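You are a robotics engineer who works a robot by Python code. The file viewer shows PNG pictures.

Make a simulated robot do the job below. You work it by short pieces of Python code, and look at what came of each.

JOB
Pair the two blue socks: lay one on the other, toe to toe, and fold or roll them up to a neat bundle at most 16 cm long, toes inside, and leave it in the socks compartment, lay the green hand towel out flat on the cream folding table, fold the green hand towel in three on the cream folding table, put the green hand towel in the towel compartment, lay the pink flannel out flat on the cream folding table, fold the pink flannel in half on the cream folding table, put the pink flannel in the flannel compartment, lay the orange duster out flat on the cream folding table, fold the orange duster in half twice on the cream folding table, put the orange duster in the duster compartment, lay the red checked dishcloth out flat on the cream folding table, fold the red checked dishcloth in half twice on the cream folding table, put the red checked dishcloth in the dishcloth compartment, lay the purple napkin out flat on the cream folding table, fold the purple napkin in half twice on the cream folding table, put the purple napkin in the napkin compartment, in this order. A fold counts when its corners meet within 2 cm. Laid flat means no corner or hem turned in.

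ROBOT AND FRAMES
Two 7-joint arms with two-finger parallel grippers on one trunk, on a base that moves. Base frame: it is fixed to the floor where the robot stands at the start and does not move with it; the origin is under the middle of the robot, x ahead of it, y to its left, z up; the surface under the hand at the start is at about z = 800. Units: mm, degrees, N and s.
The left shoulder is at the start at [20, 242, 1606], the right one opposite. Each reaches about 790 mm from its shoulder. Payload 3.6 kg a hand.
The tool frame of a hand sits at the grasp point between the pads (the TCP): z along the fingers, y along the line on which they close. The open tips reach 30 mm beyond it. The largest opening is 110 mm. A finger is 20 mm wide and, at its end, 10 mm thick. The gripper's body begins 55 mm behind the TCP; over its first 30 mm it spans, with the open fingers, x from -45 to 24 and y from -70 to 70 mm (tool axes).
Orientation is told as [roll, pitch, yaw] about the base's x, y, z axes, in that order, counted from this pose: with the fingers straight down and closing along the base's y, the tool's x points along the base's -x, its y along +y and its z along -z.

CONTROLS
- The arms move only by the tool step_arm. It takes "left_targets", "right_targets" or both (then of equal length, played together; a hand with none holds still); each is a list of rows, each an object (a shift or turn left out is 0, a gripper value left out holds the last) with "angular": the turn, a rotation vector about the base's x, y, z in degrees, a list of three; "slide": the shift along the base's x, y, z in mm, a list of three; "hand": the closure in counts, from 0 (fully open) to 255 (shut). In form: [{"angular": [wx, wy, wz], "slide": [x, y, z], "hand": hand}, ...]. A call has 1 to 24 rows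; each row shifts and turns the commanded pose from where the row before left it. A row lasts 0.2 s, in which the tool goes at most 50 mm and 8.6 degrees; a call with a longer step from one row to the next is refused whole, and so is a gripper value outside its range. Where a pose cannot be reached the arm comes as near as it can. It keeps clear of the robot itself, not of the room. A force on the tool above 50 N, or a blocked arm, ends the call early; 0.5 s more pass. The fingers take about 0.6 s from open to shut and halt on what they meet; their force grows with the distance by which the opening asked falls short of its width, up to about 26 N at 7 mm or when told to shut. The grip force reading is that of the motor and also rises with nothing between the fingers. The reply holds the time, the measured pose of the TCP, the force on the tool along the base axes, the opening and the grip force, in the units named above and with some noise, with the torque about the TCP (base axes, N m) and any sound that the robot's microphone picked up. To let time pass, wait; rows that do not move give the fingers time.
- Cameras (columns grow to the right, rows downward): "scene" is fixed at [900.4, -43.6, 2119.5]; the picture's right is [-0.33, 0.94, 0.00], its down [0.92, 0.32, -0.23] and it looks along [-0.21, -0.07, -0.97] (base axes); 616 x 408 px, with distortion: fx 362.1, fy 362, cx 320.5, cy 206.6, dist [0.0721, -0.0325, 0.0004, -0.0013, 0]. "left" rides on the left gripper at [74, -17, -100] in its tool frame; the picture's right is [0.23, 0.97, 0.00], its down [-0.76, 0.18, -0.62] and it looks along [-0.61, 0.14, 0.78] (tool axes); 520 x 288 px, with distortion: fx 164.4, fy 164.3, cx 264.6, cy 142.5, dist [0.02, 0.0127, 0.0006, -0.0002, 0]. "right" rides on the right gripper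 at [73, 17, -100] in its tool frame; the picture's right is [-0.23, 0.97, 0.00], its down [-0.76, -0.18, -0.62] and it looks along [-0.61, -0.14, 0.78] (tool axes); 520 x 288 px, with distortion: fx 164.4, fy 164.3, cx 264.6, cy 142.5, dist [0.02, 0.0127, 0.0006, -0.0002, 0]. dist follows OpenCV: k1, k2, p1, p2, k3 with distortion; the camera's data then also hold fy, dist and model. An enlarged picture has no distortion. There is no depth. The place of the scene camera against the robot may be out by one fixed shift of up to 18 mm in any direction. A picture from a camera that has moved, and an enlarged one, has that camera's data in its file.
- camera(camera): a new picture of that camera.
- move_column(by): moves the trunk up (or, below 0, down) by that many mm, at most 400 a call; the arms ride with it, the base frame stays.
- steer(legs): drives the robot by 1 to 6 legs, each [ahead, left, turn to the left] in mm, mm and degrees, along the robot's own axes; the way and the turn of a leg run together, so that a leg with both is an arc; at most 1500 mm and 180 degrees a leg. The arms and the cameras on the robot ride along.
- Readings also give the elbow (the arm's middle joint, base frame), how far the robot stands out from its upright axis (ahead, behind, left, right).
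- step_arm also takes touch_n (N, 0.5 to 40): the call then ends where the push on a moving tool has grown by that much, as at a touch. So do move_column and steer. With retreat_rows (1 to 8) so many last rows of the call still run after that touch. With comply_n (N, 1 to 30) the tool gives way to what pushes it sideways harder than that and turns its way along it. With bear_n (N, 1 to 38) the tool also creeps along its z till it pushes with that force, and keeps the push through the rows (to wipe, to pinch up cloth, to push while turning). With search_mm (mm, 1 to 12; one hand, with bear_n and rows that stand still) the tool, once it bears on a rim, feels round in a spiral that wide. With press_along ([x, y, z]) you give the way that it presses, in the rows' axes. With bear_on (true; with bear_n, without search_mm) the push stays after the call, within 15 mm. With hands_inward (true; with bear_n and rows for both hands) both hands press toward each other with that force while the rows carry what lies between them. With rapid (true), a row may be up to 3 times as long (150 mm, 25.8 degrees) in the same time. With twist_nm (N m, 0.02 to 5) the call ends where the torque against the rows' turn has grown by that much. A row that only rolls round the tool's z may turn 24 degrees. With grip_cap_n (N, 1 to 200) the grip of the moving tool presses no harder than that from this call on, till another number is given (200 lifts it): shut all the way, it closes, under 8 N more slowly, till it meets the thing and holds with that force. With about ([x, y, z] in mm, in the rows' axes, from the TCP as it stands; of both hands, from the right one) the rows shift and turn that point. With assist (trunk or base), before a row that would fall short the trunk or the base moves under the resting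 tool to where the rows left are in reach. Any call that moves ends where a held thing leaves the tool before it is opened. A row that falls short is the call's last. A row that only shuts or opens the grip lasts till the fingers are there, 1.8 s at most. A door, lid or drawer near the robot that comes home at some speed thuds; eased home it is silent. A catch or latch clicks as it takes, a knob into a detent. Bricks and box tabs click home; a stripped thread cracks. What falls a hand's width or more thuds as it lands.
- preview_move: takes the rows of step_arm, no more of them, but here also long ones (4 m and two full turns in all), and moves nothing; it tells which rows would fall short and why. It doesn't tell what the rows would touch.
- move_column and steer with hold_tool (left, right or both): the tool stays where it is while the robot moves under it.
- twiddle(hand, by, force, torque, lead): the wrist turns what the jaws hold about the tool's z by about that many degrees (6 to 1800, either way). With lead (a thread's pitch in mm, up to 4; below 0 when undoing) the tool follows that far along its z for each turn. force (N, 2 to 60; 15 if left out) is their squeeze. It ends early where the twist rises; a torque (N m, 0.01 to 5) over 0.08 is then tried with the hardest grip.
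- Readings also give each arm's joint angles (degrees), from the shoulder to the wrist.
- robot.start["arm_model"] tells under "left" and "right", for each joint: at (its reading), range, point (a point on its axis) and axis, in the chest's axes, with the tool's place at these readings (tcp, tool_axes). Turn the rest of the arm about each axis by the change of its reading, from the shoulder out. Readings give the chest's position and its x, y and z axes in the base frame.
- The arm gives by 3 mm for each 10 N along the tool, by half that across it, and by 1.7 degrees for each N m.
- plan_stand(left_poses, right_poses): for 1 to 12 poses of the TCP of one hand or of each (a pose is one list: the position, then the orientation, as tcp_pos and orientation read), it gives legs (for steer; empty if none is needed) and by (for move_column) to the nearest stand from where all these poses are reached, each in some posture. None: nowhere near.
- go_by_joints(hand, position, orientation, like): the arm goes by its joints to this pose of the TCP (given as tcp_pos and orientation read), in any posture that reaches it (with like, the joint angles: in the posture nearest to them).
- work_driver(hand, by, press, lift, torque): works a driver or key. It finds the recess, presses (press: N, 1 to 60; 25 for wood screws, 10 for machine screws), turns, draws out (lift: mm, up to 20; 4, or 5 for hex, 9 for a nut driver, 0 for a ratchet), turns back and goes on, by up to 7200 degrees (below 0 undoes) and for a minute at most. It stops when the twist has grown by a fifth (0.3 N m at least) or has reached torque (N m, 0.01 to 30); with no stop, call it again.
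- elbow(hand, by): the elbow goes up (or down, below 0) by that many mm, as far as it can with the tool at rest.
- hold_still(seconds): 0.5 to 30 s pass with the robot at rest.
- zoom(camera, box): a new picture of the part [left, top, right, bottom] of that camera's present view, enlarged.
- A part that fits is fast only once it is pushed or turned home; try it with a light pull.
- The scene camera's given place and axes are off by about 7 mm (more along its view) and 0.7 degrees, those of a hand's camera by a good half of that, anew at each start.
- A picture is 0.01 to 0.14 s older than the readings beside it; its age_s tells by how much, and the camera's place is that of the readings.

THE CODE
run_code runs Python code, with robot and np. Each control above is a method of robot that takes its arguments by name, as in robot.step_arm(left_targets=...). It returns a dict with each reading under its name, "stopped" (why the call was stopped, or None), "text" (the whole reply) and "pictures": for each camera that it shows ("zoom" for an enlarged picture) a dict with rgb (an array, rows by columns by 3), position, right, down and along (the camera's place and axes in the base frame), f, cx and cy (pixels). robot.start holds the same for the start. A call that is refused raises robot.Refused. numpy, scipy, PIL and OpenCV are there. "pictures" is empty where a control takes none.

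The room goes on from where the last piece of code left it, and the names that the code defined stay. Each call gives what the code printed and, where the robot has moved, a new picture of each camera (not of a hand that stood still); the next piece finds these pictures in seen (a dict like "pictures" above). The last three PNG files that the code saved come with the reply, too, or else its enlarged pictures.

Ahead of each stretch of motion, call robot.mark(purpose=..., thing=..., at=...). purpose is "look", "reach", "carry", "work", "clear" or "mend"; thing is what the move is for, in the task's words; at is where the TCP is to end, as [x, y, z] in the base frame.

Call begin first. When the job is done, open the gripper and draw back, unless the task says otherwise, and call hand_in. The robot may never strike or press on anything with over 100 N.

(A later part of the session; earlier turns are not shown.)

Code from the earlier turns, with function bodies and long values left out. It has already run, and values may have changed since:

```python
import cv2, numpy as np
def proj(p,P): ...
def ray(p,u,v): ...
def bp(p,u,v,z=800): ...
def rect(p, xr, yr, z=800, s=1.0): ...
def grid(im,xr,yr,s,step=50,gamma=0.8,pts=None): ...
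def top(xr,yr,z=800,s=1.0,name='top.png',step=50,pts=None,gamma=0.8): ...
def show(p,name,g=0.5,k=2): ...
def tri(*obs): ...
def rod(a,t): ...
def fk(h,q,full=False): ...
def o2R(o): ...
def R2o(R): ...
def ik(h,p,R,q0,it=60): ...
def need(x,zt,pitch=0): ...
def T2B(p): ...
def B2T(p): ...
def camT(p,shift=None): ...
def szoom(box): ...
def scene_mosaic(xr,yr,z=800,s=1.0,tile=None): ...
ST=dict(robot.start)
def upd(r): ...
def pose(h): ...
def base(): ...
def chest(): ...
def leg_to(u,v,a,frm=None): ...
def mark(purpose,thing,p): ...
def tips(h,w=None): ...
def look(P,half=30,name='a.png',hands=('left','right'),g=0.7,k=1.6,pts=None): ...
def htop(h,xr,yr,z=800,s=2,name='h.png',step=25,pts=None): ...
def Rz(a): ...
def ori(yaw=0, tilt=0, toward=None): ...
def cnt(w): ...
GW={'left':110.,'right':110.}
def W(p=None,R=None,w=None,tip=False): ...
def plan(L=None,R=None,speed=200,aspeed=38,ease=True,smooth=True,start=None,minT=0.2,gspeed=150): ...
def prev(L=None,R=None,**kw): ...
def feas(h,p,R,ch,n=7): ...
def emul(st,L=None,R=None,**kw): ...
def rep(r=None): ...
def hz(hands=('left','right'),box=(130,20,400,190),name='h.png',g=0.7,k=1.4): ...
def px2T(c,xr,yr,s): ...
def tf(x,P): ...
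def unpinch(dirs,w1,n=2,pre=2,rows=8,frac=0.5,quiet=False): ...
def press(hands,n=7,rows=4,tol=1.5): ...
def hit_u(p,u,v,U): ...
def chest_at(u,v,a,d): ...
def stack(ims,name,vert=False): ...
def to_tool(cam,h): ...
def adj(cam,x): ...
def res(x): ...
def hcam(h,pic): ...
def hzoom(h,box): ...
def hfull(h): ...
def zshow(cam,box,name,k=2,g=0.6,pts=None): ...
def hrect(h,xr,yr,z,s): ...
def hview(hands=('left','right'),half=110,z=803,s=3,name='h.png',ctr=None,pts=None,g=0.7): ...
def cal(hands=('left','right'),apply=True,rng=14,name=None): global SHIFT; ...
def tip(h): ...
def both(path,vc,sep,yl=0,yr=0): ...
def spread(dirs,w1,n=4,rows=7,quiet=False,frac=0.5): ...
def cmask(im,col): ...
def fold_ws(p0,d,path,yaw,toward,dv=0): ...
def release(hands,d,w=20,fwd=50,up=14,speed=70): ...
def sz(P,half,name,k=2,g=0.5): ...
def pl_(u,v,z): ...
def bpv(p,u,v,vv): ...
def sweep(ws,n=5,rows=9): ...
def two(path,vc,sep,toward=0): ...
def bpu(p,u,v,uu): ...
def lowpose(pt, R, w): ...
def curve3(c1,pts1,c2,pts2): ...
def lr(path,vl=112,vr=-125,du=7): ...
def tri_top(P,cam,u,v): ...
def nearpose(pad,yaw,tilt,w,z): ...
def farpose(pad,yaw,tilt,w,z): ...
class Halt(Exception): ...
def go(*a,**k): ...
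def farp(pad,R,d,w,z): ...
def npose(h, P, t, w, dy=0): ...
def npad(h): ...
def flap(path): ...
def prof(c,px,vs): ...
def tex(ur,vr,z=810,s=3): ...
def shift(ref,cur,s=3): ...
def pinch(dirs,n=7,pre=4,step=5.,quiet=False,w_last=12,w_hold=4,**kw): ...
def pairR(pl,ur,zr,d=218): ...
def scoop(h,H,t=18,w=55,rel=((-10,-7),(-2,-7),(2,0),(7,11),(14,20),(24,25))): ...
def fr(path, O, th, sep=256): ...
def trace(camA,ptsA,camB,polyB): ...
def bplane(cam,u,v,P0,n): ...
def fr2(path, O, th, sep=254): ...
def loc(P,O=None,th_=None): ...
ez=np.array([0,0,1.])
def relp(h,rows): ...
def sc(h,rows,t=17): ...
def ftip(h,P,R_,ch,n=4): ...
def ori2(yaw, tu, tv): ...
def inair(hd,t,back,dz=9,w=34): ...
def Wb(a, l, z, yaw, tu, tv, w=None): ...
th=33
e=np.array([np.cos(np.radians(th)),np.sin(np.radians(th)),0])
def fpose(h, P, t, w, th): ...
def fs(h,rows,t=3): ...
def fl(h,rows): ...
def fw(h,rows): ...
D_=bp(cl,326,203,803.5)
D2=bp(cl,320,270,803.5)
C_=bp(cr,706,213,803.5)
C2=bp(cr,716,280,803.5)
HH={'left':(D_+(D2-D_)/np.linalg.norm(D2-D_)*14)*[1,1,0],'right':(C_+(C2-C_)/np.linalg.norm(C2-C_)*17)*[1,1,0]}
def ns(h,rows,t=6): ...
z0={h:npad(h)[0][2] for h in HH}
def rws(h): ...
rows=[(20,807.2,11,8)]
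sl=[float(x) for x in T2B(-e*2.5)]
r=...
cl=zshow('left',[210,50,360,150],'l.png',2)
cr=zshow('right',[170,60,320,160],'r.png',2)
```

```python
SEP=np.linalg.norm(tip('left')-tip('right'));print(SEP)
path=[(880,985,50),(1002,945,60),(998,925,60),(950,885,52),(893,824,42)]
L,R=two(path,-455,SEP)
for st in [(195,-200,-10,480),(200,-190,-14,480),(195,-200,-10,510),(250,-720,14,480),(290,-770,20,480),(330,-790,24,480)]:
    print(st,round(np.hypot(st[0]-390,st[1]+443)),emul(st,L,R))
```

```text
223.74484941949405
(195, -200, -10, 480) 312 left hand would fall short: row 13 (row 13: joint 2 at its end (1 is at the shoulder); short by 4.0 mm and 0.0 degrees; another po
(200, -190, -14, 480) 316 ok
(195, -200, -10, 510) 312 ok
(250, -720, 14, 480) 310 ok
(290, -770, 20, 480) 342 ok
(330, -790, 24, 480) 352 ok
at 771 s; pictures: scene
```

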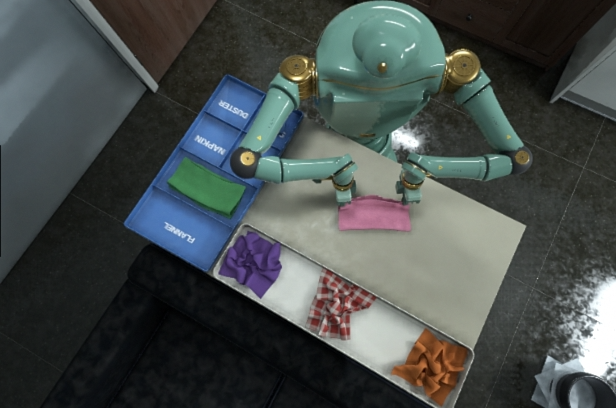

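```python
print(emul((192,-195,-17,480),L,R))
b=base();Oc=(tip('left')+tip('right'))[:2]/2
L1,R1=fr2([(40,890,40,890,24),(85,940,85,940,32)],Oc,33,SEP)
Q=b[:2]+Rz(b[2])[:2,:2]@[640,-30]
L2,R2=fr2([(0,1010,0,1010,46)],Q,b[2]+17,SEP)
print(prev(L1+L2,R1+R2))
mark('carry','pink flannel',[800,-410,1010])
go(L1+L2,R1+R2,speed=[90,110,130])
r=upd(robot.steer(legs=[leg_to(192,-195,-17)]));rep(r)
cal(name='a.png')
c=top((780,1080),(-680,-240),832,2.2,'top.png')
cl=zshow('left',[100,0,420,200],'l.png',2)
cr=zshow('right',[110,0,430,200],'r.png',2)
```

```text
right hand would fall short: row 13 (row 13: the arm is stretched; short by 10.0 mm and 1.0 degrees; another posture of the arm re
(9, 'every row is in reach')
L [ 649.   252.6 1029.8] [ 46.1  -0.1 -43.2] w 4.4 gf 25.5 F [-0.9  0.8 -0.5] elb [ 364.  372. 1144.] q [ 106   19  -87  103   92 -124   49]
R [ 812.   100.  1029.9] [-46.1   0.1 136.9] w 4.6 gf 26.4 F [ 0.5 -0.1 -0.2] elb [ 687. -288. 1154.] q [109  39 -92 100  80 -70 -18]
t 774.3 base [ 174.8 -100.5   29.9] chest [ 241.1  -64.3 1125.6] bow 12.0 [-238.0, 525.0]
L [ 773.9 -311.6 1029.3] [ 46.2  -0.2 -90.9] w 4.4 gf 26.2 F [ 0.6 -0.5  0.7] elb [ 666.  -22. 1144.] q [ 106   19  -87  103   92 -124   49]
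R [ 767.6 -535.3 1030.8] [-46.1   0.1  89.1] w 4.6 gf 26.1 F [-0.   0.2 -0.1] elb [ 397. -704. 1156.] q [109  39 -92 100  80 -70 -18]
t 777.2 base [ 193.6 -199.6  -17.9] chest [ 263.8 -222.5 1126.5] bow 12.0 [-239.0, 524.0]
left at [ 729. -288. 1072.] facing 0.35 score 0.054 offset [4. 7.] [3. 5. 7. 9.]
right at [ 723. -512. 1074.] facing 0.5 score 0.093 offset [ 8.5 10. ] [16. 14.  0. 10.]
SHIFT [  4.8 -10.3   0. ]
at 778 s; pictures: scene, right, left, top.png, l.png, r.png
```

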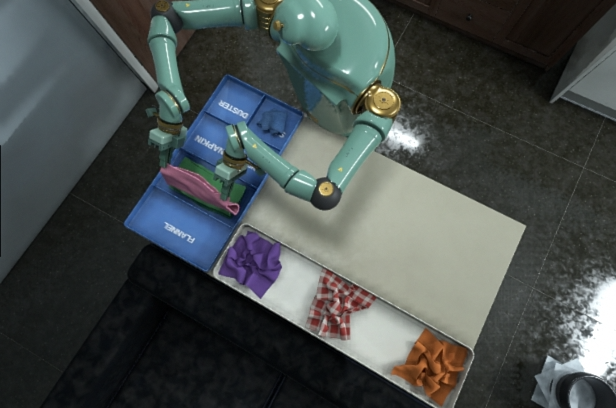

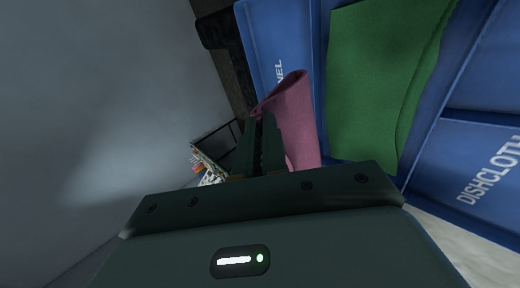

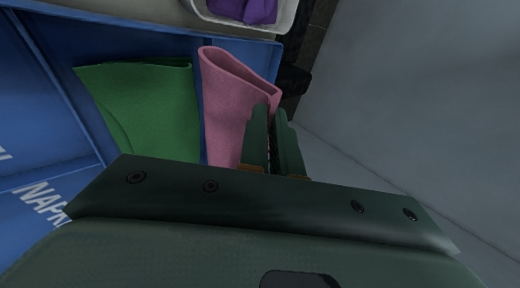

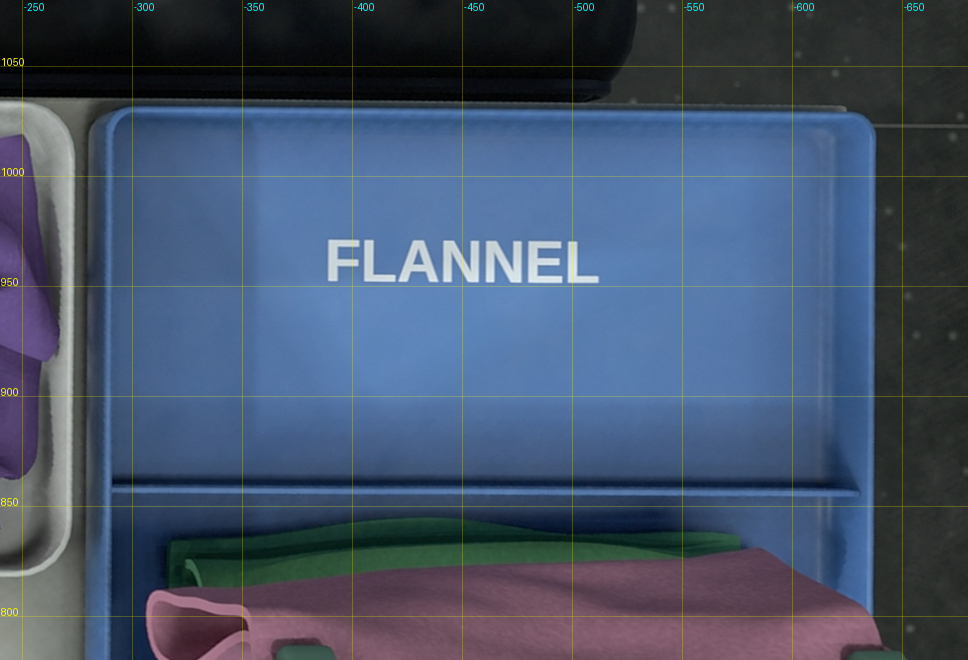

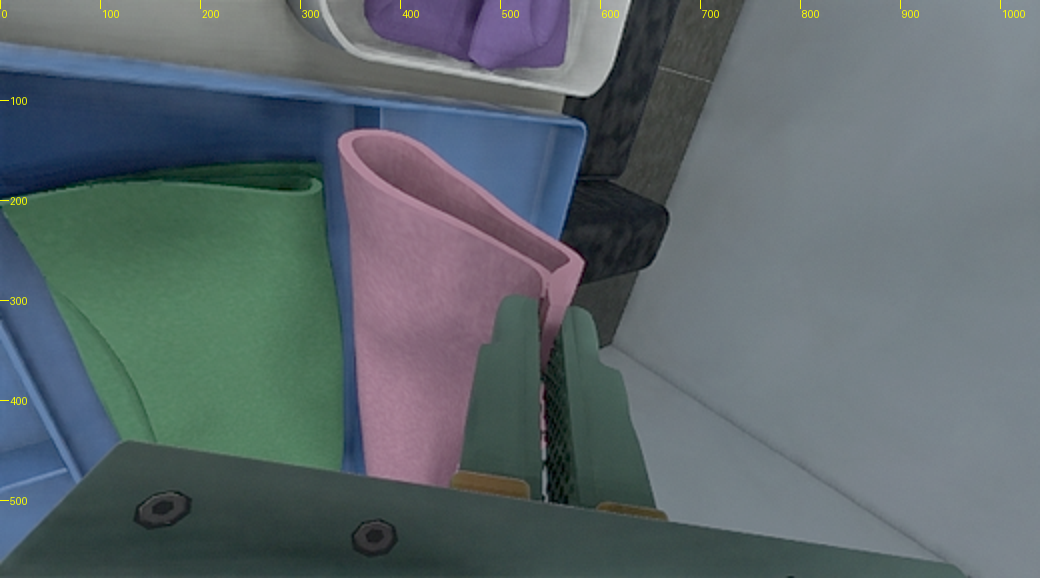

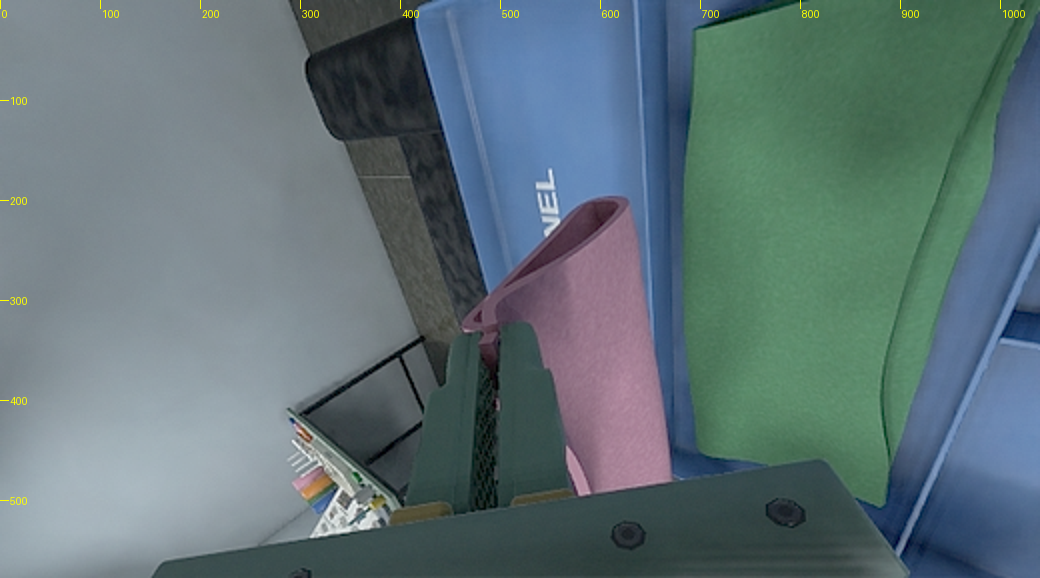

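```python
for n_,c_,uv in [('near wall/left',cl,(380,108)),('far corner/left',cl,(585,122)),('far wall',cl,(565,220)),('near wall',cr,(637,10)),('near wall',cr,(648,240)),('far/right',cr,(416,12)),('far',cr,(480,260))]:
    print(n_,bp(c_,uv[0],uv[1],830).round(1))
print('loop',tri_top((800,-306,832),cl,352,131),tip('left'),tip('right'))
for uu,t1,vc in [(1002,60,-450),(996,62,-448),(992,64,-445),(1000,68,-445)]:
    L,R=two([(900,985,54),(uu+2,943,t1),(uu,925,t1),(950,885,54),(893,824,44)],vc,SEP)
    print(uu,t1,vc,prev(L,R)[1][:250])
```

```text
near wall/left [ 855.4 -292.5  830. ]
far corner/left [1029.8 -291.2  830. ]
far wall [1036.5 -365.5  830. ]
near wall [ 855.8 -609.1  830. ]
near wall [ 857.8 -495.2  830. ]
far/right [1030.3 -641.9  830. ]
far [1037.2 -462.6  830. ]
loop (array([ 804.6, -288.2,  890. ]), 0.1) [ 795.6 -312.  1008.5] [ 789.2 -535.7 1010. ]
1002 60 -450 right hand would fall short: row 6, 7 (row 6: the arm is stretched; short by 16.0 mm and 1.0 degrees; another posture of the arm reaches the last pose; with assist the robot looks for a place from which the rows are in reach)
996 62 -448 right hand would fall short: row 6, 7 (row 6: the arm is stretched; short by 6.0 mm and 0.0 degrees; another posture of the arm reaches the last pose; with assist the robot looks for a place from which the rows are in reach)
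992 64 -445 every row is in reach
1000 68 -445 right hand would fall short: row 6 (row 6: the arm is stretched; short by 6.0 mm and 1.0 degrees; another posture of the arm reaches the last pose; with assist the robot looks for a place from which the rows are in reach)
at 778 s; pictures: scene
```

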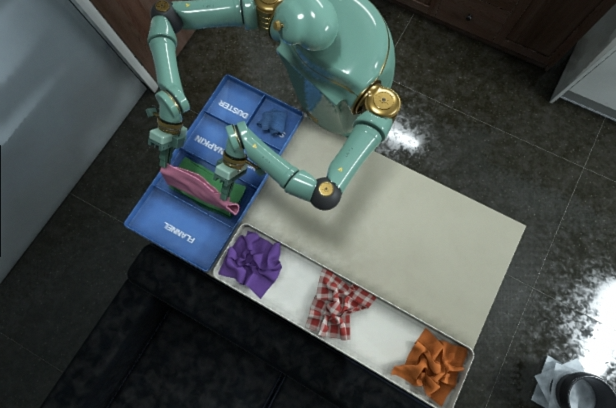

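```python
L,R=fr2([(900,985,897,985,55),(997,942,991,942,64),(996,924,990,924,64),(972,902,967,902,60),(945,876,942,876,55),(915,846,913,846,49),(897,828,896,828,45)],(0,-447),0,SEP)
print(prev(L,R))
mark('carry','pink flannel',[876,-447,849])
go(L,R,speed=[130,100,45,70,80,70,50])
c=top((830,1060),(-660,-260),810,2.6,'top.png')
cl=zshow('left',[190,50,390,170],'l.png',2)
cr=zshow('right',[140,50,340,170],'r.png',2)
```

```text
(11, 'every row is in reach')
L [ 876.4 -335.3  849.5] [ 45.1   0.1 -90.1] w 4.4 gf 25.7 F [0.3 0.1 0.6] elb [ 655.  -65. 1042.] q [ 87  10 -93  68  58 -88  24]
R [ 876.2 -558.3  848. ] [-45.1   0.   89.9] w 4.5 gf 26.1 F [ 0.5 -0.4  0.1] elb [ 467. -623. 1055.] q [ 89  19 -94  55  72 -41 -46]
t 783.9 base [ 193.7 -199.5  -17.9] chest [ 263.9 -222.3 1127. ] bow 12.0 [-239.0, 524.0]
at 784 s; pictures: scene, right, left, top.png, l.png, r.png
```

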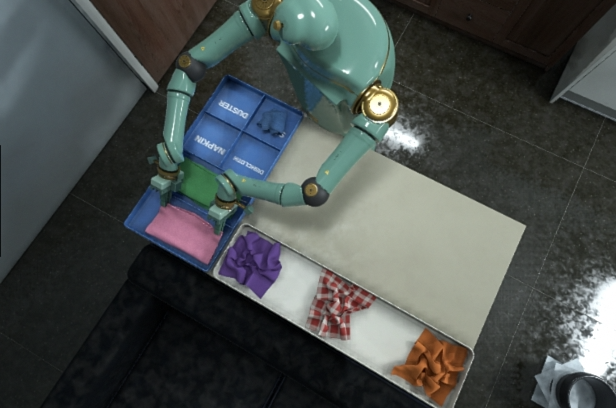

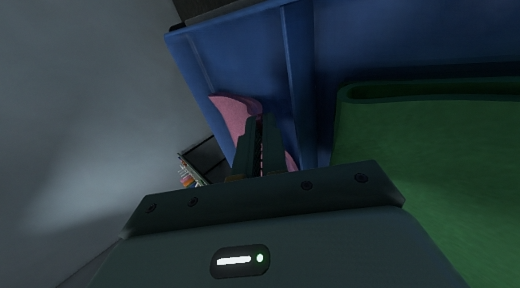

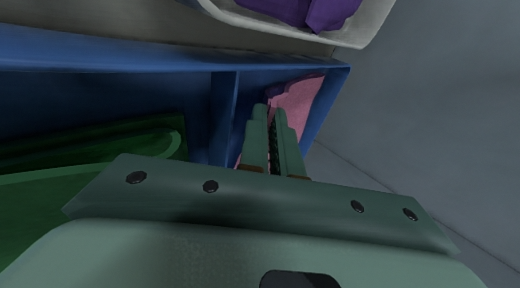

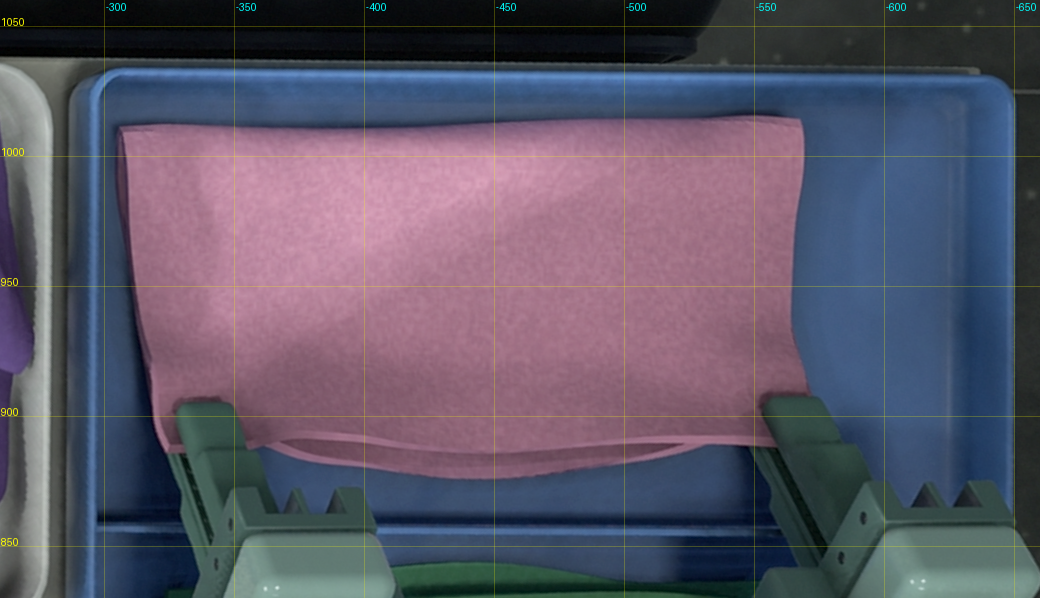

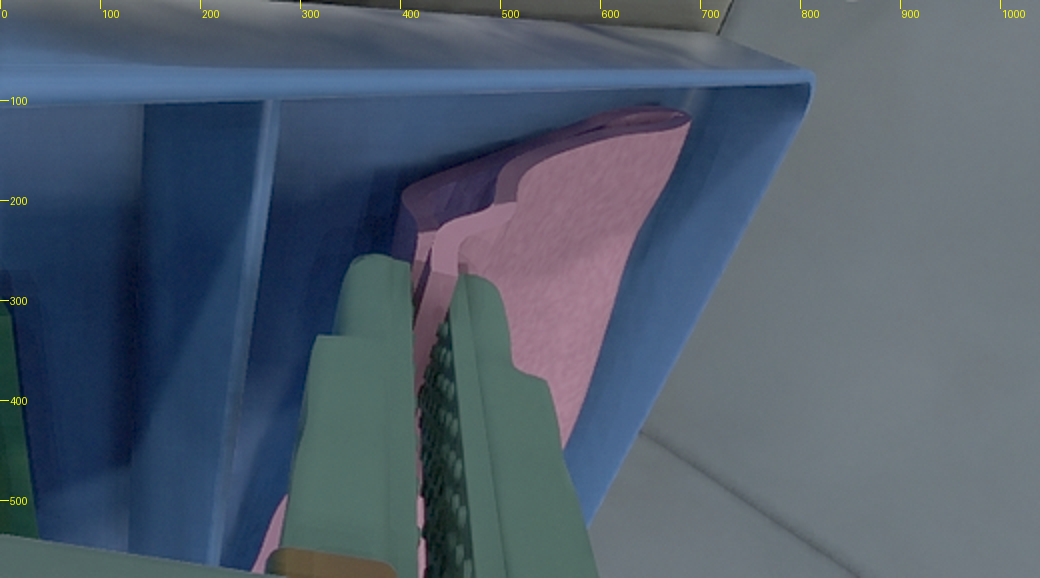

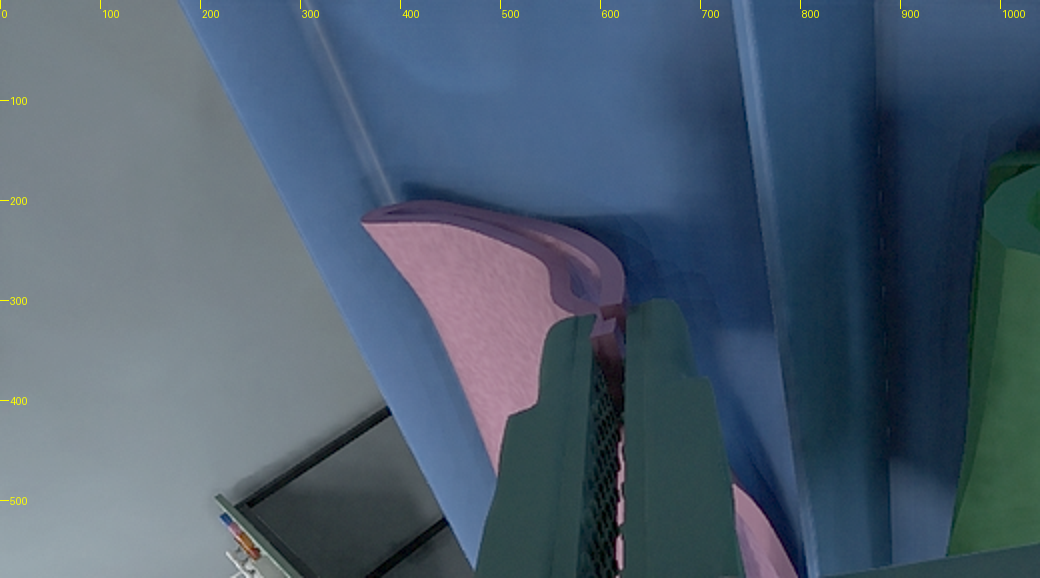

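```python
go(*two([(893,822,40)],-447,SEP),speed=30)
VV={'left':-447+SEP/2,'right':-447-SEP/2}
rows=[(891,821,38,16),(886,826,36,22),(879,839,36,26),(868,868,38,40),(835,910,40,46)]
mark('clear','pink flannel',[835,-447,945])
go(*[[npose(h,[u,VV[h],z],t,w) for u,z,t,w in rows] for h in VV],speed=[20,35,50,90,130])
c=top((830,1060),(-660,-260),807,2.6,'top.png')
cl=zshow('left',[190,30,390,150],'l.png',2)
cr=zshow('right',[140,30,340,150],'r.png',2)
```

```text
L [ 873.1 -334.   844.1] [ 40.   -0.1 -90.2] w 4.4 gf 25.8 F [ 0.3  0.7 -0.1] elb [ 651.  -64. 1042.] q [ 87  10 -91  66  63 -87  20]
R [ 874.  -558.5  846.1] [-40.3   0.1  90.4] w 4.5 gf 26.5 F [-0.6  0.   0.1] elb [ 472. -611. 1055.] q [ 90  17 -93  51  80 -46 -53]
t 785.3 base [ 193.7 -199.5  -17.9] chest [ 264.  -222.2 1127. ] bow 12.0 [-239.0, 524.0]
L [ 833.1 -334.8  948.7] [ 39.8   0.  -89.7] w 45.8 gf 0.0 F [ 0.3 -0.5 -0.2] elb [ 664.  -52. 1095.] q [  96   14  -87   82   79 -107   31]
R [ 832.3 -558.6  945.4] [-39.6   0.2  90. ] w 45.7 gf 0.1 F [0.2 0.8 0.3] elb [ 440. -666. 1117.] q [101  29 -94  74  84 -60 -38]
t 788.6 base [ 193.7 -199.5  -17.9] chest [ 264.4 -222.5 1127.1] bow 12.0 [-239.0, 524.0]
at 789 s; pictures: scene, right, left, top.png, l.png, r.png
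```

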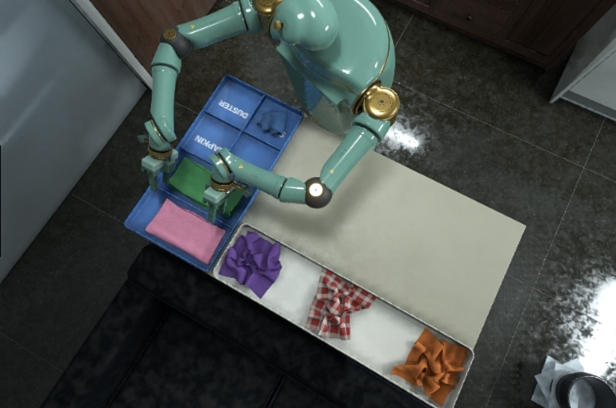

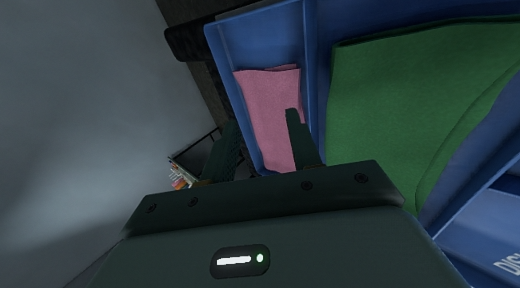

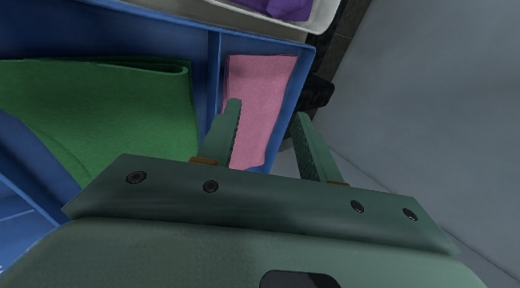

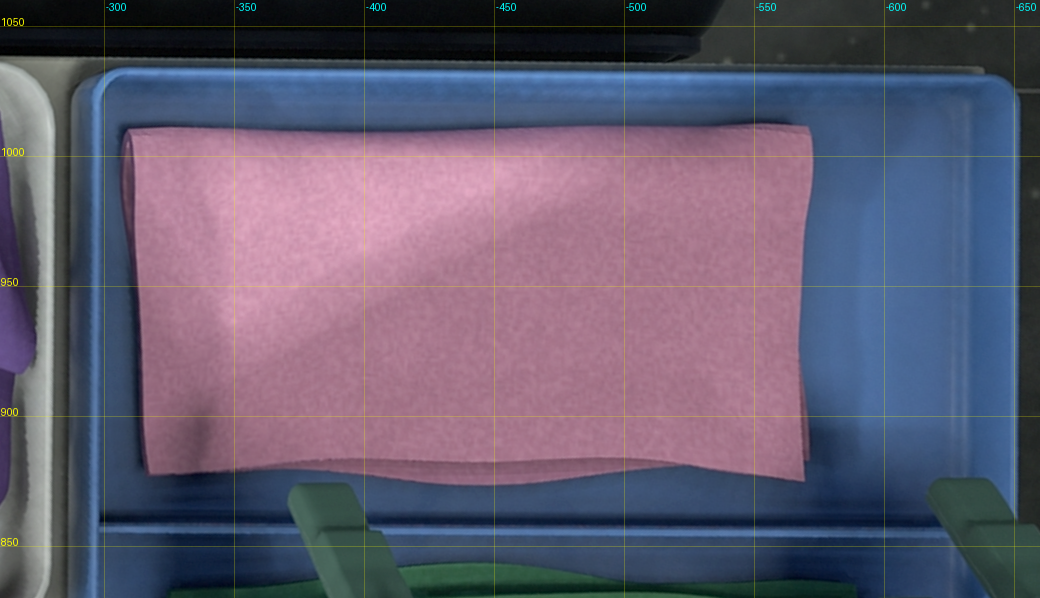

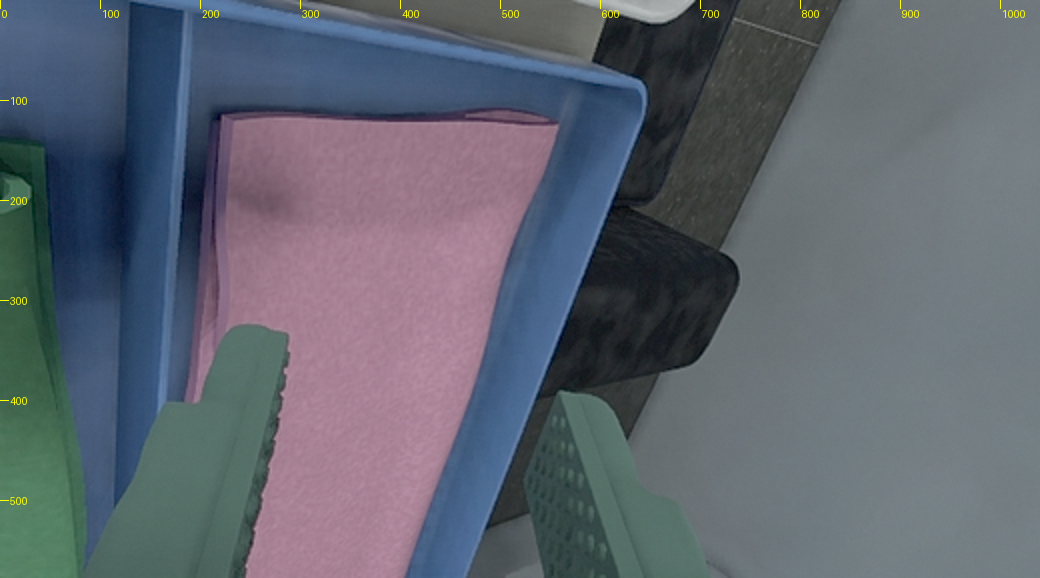

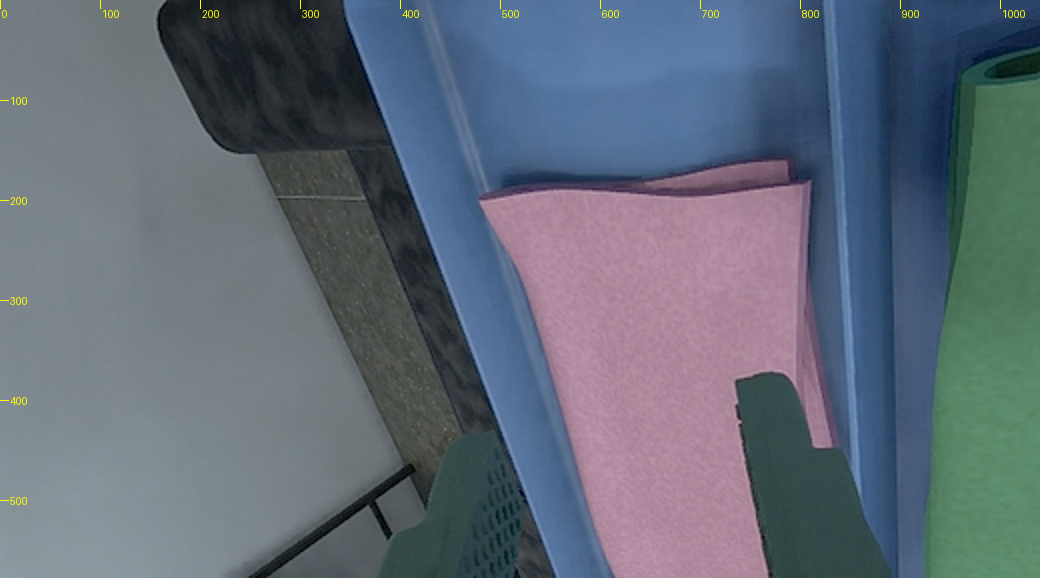

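```python
st=(178,535,0,480)
L=[W([780,650,920],ori(0,20,0),46,tip=True),W([800,650,900],ori(0,15,0),46,tip=True),W([800,650,900],ori(0,15,0),46,tip=True),W([858,575,808],ori(0,12,0),tip=True)]
R=[W([780,450,920],ori(0,20,0),46,tip=True),W([862,492,808],ori(-10,12,0),tip=True),W([860,395,870],ori(0,14,0),tip=True),W([860,395,870],ori(0,14,0),tip=True)]
print(emul(st,L,R))
# sideways second fold, robot at the origin
for far,near in (('left','right'),('right','left')):
  for u0 in (400,450):
    F=[W([u0+120,v,z],ori2(180 if far=='right' else -180,0,tv),tip=True) for v,z,tv in [(100,900,-6),(120,803,-6),(0,930,0),(-125,822,22)]]
    N=[W([u0,v,z],ori2(0,15,tv),tip=True) for v,z,tv in [(100,900,-6),(120,803,-6),(0,930,0),(-125,822,22)]]
    F0=[W([u0+160,100,930],ori2(90 if far=='right' else -90,0,0),tip=True)];N0=[W([u0-10,100+(120 if near=='left' else -120),930],ori2(0,15,0),tip=True)]
    a,b=(F0+F,N0+N) if far=='left' else (N0+N,F0+F)
    print(far,u0,emul((0,0,0,480),a,b))
```

```text
ok
left 400 left hand would fall short: row 21, 22 (row 21: joint 2 at its end (1 is at the shoulder); short by 31.0 mm and 3.0 degrees; no cl
left 450 left hand would fall short: row 21, 22 (row 21: joint 2 at its end (1 is at the shoulder); short by 67.0 mm and 7.0 degrees; no cl
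right 400 left hand would fall short: row 7, 8, 20 (row 7: joint 4 at its end (1 is at the shoulder); short by 10.0 mm and 2.0 degrees; no c
right 450 left hand would fall short: row 20 (row 20: joint 2 at its end (1 is at the shoulder); short by 9.0 mm and 1.0 degrees; no clear p | right hand would fall short: row 6, 7, 8, 9, 10, 11, 12, 13, 14, 15 (row 6: joint 2 at its end (1 is at the shoulder); short by 13
at 789 s; pictures: scene
```

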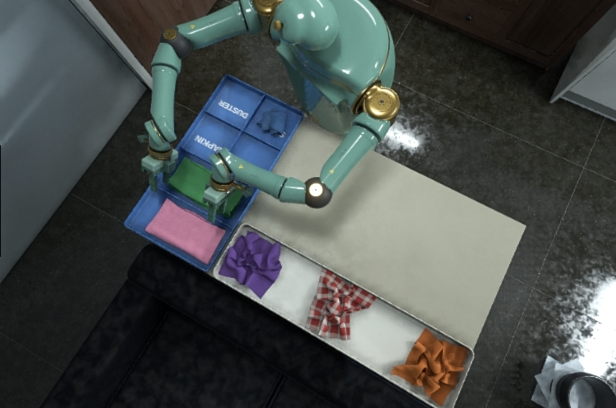

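```python
def legs_via(*pts):
    out=[];b=base()
    for q in pts: out.append(leg_to(*q,frm=b));b=np.array(q,float)
    return out
mark('reach','orange duster',[860,492,900])
r=upd(robot.steer(legs=legs_via((90,130,-4),(90,340,0),(176,535,0))));rep(r)
cal(name='a.png')
c=top((790,1060),(380,680),812,3,'top.png')
```

```text
L [828.4 601.7 950.8] [ 39.9  -0.1 -71.8] w 45.8 gf 0.1 F [-0.1  0.2 -0.4] elb [ 578.  819. 1092.] q [  96   14  -87   82   79 -107   31]
R [896.2 389.5 945.5] [-39.7   0.  107.8] w 45.7 gf 0.1 F [-1.2  0.1  0.1] elb [ 559.  171. 1113.] q [101  29 -94  74  84 -60 -38]
t 794.1 base [176.4 533.9   0.3] chest [ 250.9  533.7 1126.1] bow 12.0 [-240.0, 523.0]
left at [798. 568. 999.] facing 0.4 score 0.053 offset [-12.5   4. ] [6. 1. 5. 8.]
right at [865. 356. 993.] facing 0.24 score 0.026 offset [-9.  1.] [3. 5. 2. 3.]
SHIFT [ 16.5 -16.3   0. ]
at 794 s; pictures: scene, right, left, a.png, top.png
```

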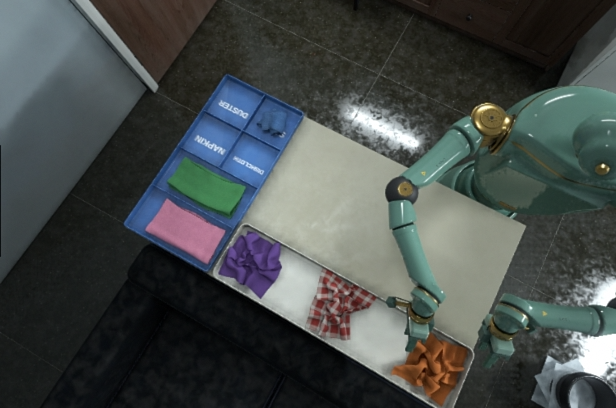

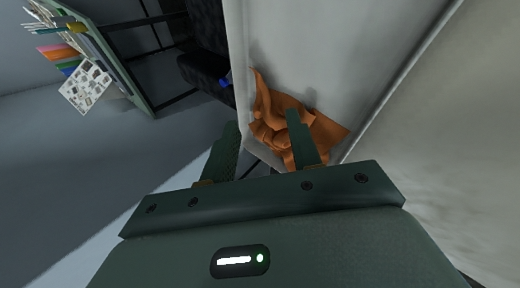

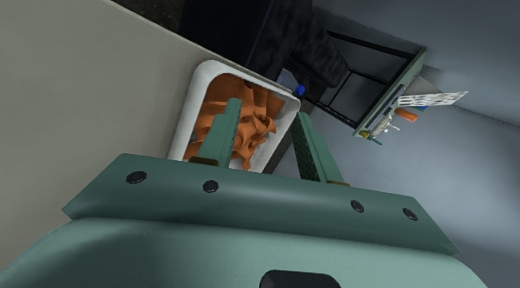

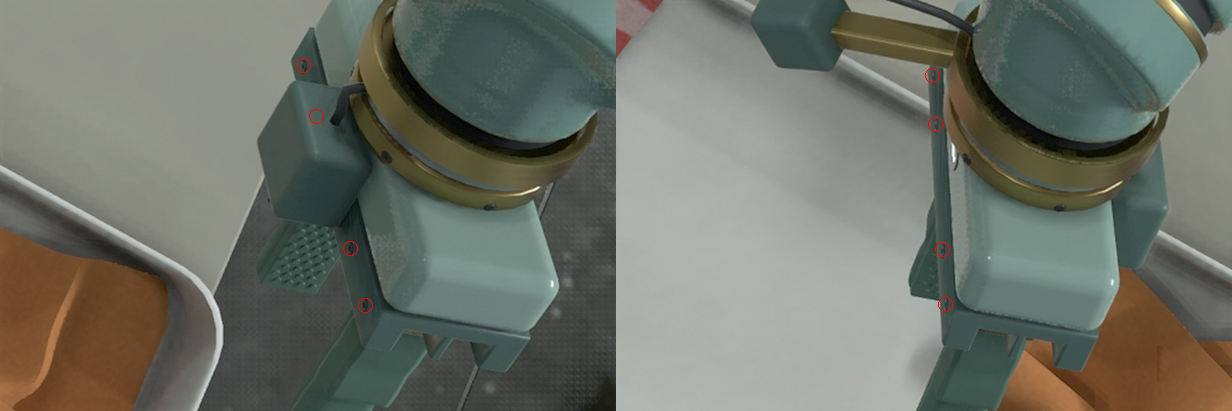

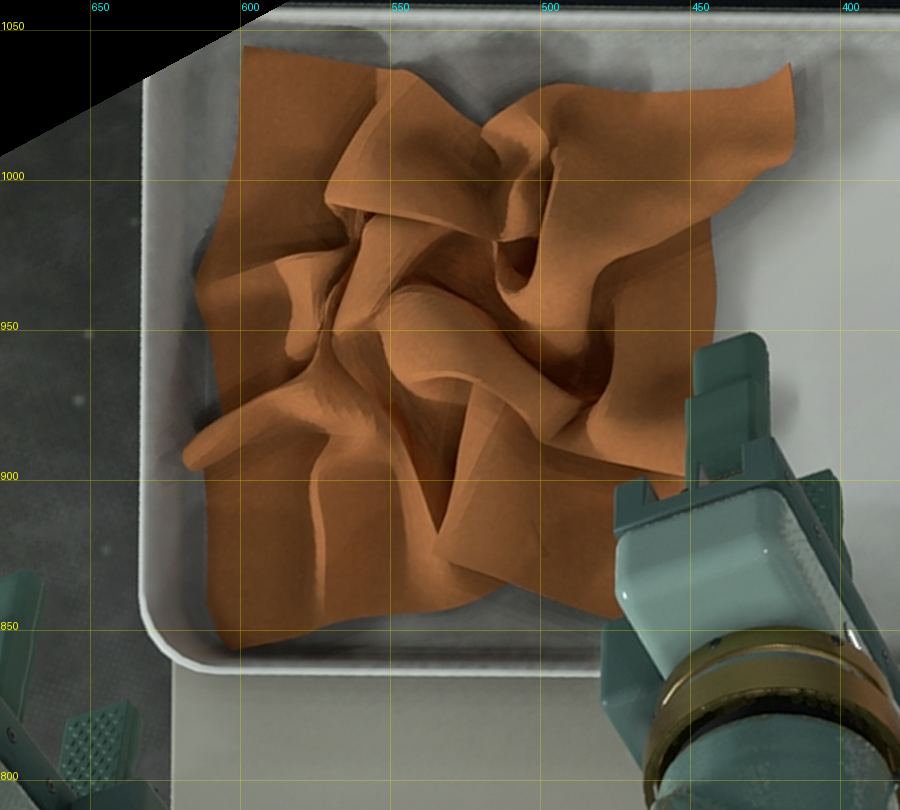

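```python
cr0=zshow('right',[240,60,380,180],'a.png',2)
L=[W([815,668,905],ori(0,16,0),46,tip=True)];R=[W([856,484,885],ori(-10,12,0),44,tip=True)]
print(prev(L,R))
go(L,R,speed=150)
cl=zshow('left',[90,40,330,180],'l.png',2)
cr=zshow('right',[170,30,430,180],'r.png',2)
```

```text
(17, 'every row is in reach')
L [805.  668.9 931.9] [ -0.3 -15.8  -0. ] w 45.8 gf 0.1 F [-0.6  0.3 -1.1] elb [ 562.  885. 1083.] q [  93   26  -78   81  102 -106   87]
R [850.7 484.5 914.6] [  2.  -11.7 -10. ] w 43.6 gf 0.0 F [-0.9  0.5  0.5] elb [ 583.  305. 1118.] q [102   3 -95  47 113 -93  83]
t 797.9 base [176.3 533.6   0.3] chest [ 251.9  533.5 1126.2] bow 12.0 [-240.0, 523.0]
at 798 s; pictures: scene, right, left, a.png, l.png, r.png
```

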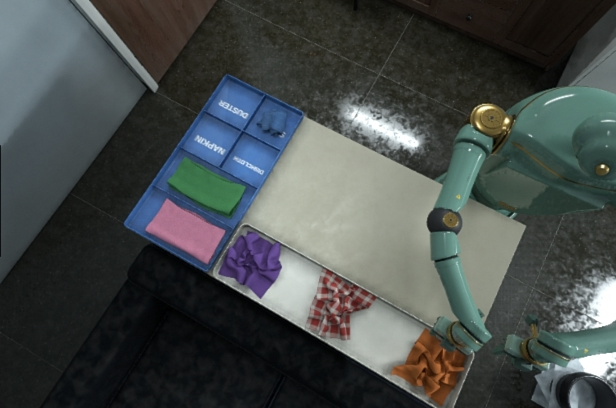

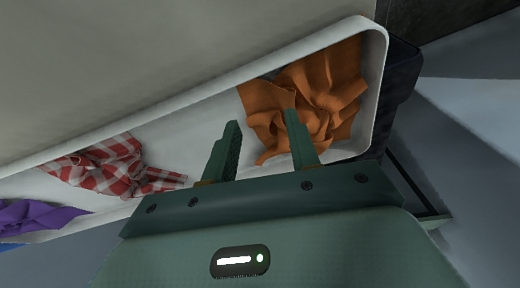

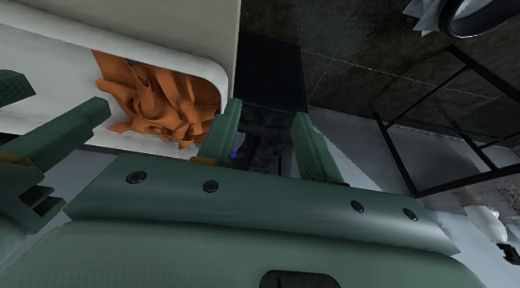

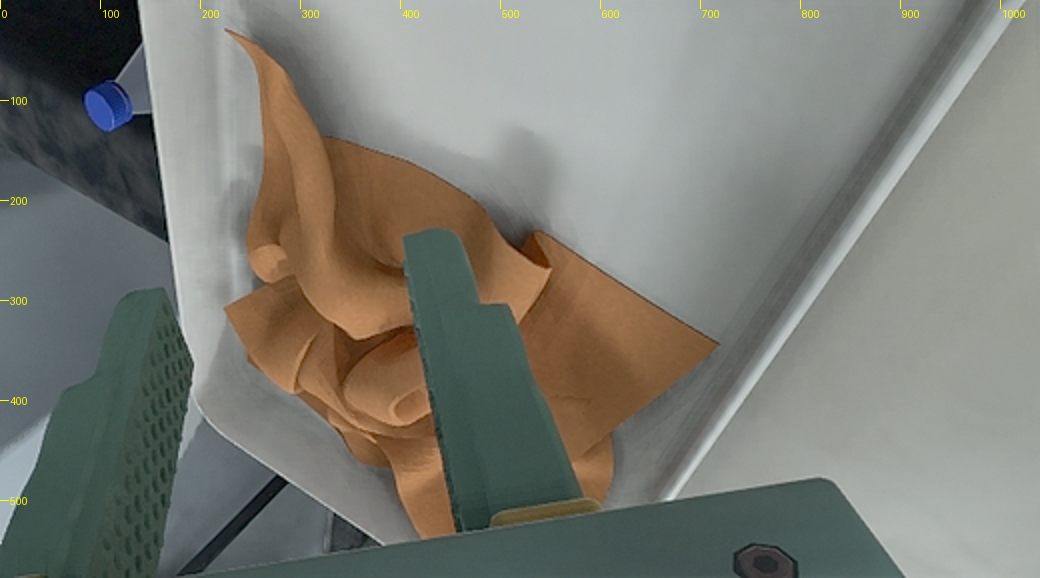

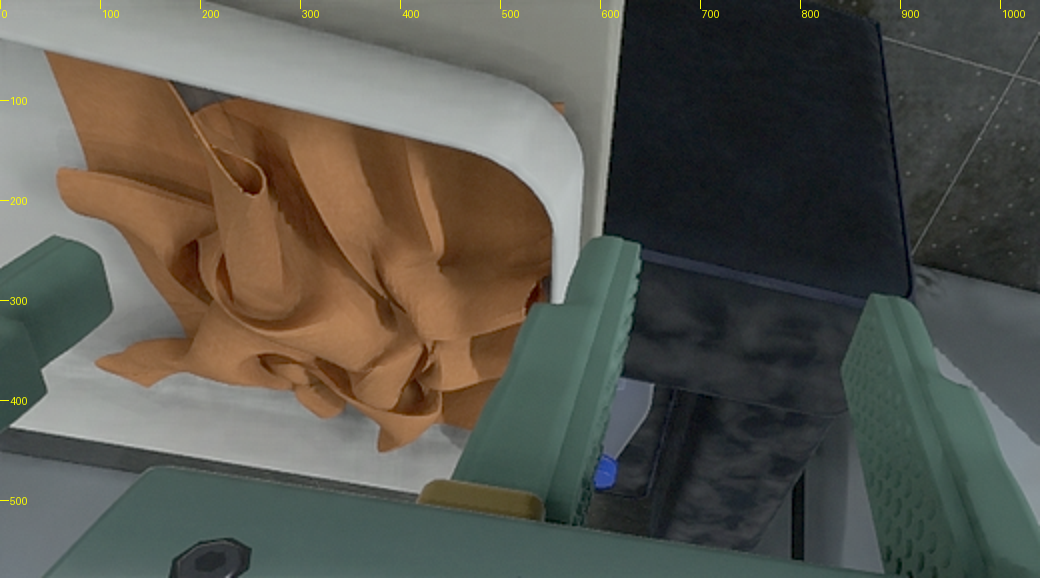

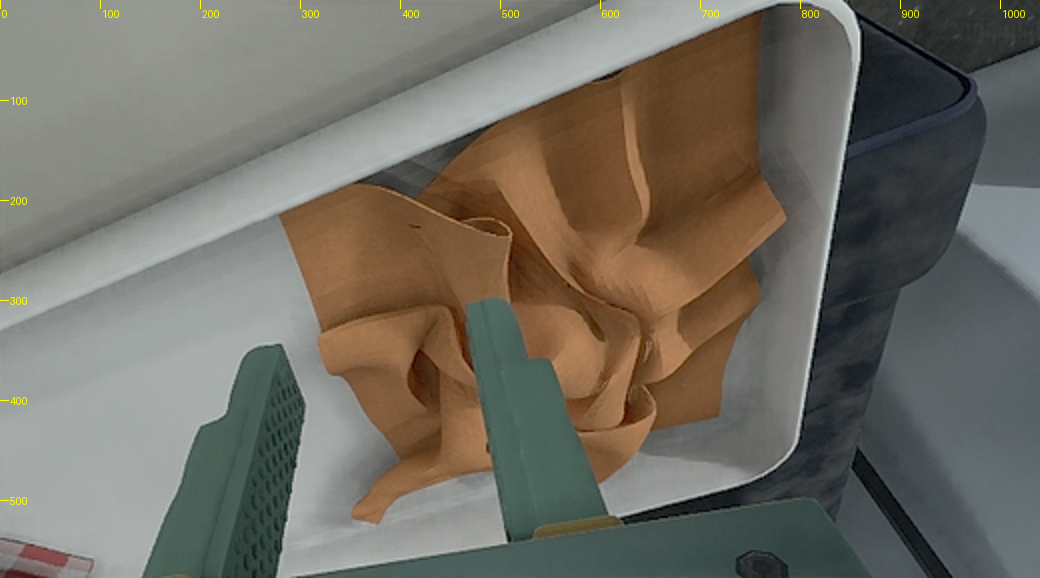

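```python
print(tips('left'), tips('right'), base())
```

```text
[[[822.8 645.9 905.9]
  [803.5 645.9 900.4]
  [803.5 635.9 900.5]
  [822.8 635.9 905.9]]

 [[822.9 691.7 905.6]
  [803.6 691.7 900.2]
  [803.6 701.7 900.1]
  [822.9 701.7 905.6]]] [[[862.9 461.3 886.5]
  [843.6 464.7 882.5]
  [841.9 454.9 882.1]
  [861.2 451.5 886.2]]

 [[870.1 504.3 888. ]
  [850.8 507.7 884. ]
  [852.5 517.6 884.3]
  [871.8 514.2 888.4]]] [176.3 533.6   0.3]
at 798 s; pictures: none, as the robot has not moved
```

```python
top((780,1150),(380,700),805,2.2,'a.png')
cr=zshow('right',[0,0,520,288],'b.png',k=2)
cl=zshow('left',[0,0,520,288],'c.png',k=2)
```

```text
at 798 s; pictures: a.png, b.png, c.png
```

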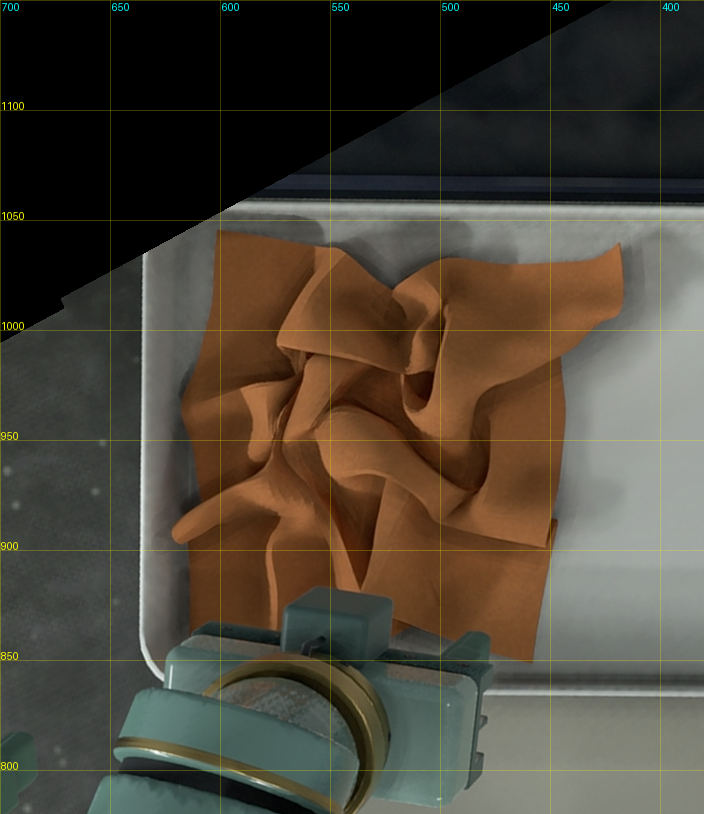

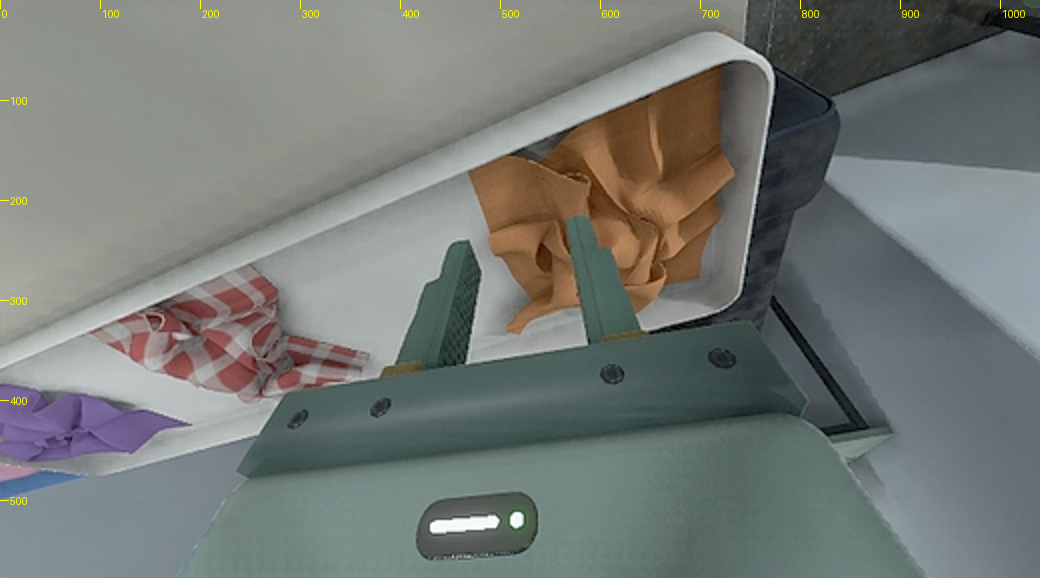

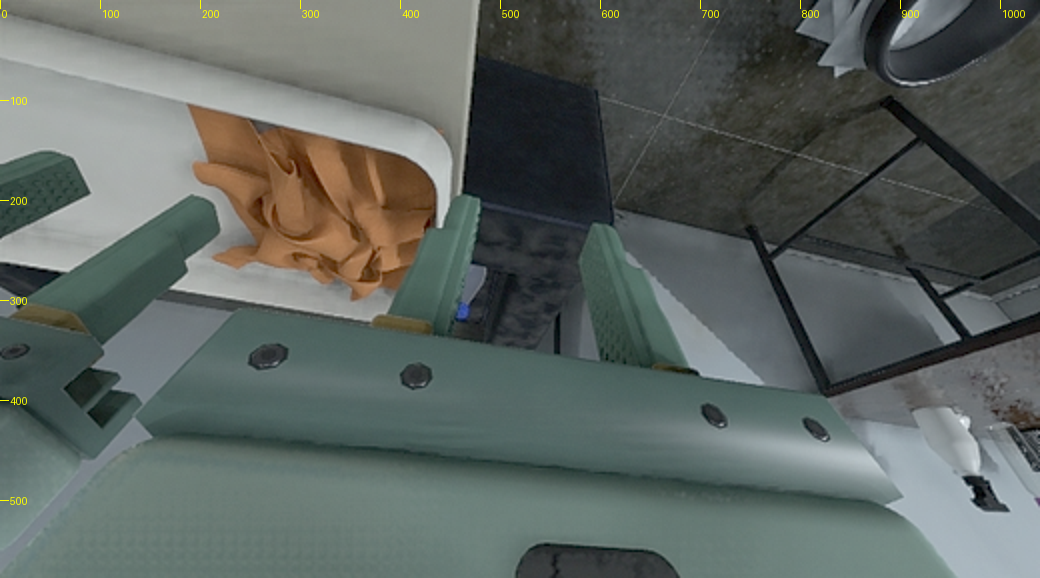

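```python
for nm,c,pts in (('cr',cr,[(468,172),(490,232),(510,155),(560,175),(590,180),(545,163),(722,68),(722,150),(650,105),(660,175),(575,128)]),('cl',cl,[(189,105),(207,162),(248,119),(262,133)]),('cr0',cr0,[(719,344),(537,231),(612,435)])):
    for p in pts: print(nm,p,bp(c,*p,806).round(0),bp(c,*p,815).round(0))
cr=zshow('right',[215,25,385,140],'b.png',k=2)
```

```text
cr (468, 172) [851. 454. 806.] [847. 457. 815.]
cr (490, 232) [900. 444. 806.] [894. 448. 815.]
cr (510, 155) [852. 483. 806.] [848. 484. 815.]
cr (560, 175) [878. 506. 806.] [873. 507. 815.]
cr (590, 180) [890. 523. 806.] [884. 523. 815.]
cr (545, 163) [866. 500. 806.] [861. 501. 815.]
cr (722, 68) [856. 604. 806.] [851. 600. 815.]
cr (722, 150) [906. 605. 806.] [899. 601. 815.]
cr (650, 105) [859. 566. 806.] [854. 564. 815.]
cr (660, 175) [907. 567. 806.] [900. 565. 815.]
cr (575, 128) [853. 524. 806.] [849. 523. 815.]
cl (189, 105) [862. 457. 806.] [855. 466. 815.]
cl (207, 162) [906. 445. 806.] [897. 455. 815.]
cl (248, 119) [862. 490. 806.] [855. 497. 815.]
cl (262, 133) [870. 495. 806.] [863. 502. 815.]
cr0 (719, 344) [849. 456. 806.] [849. 449. 815.]
cr0 (537, 231) [912. 446. 806.] [909. 439. 815.]
cr0 (612, 435) [865. 513. 806.] [864. 503. 815.]
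at 798 s; pictures: b.png
```

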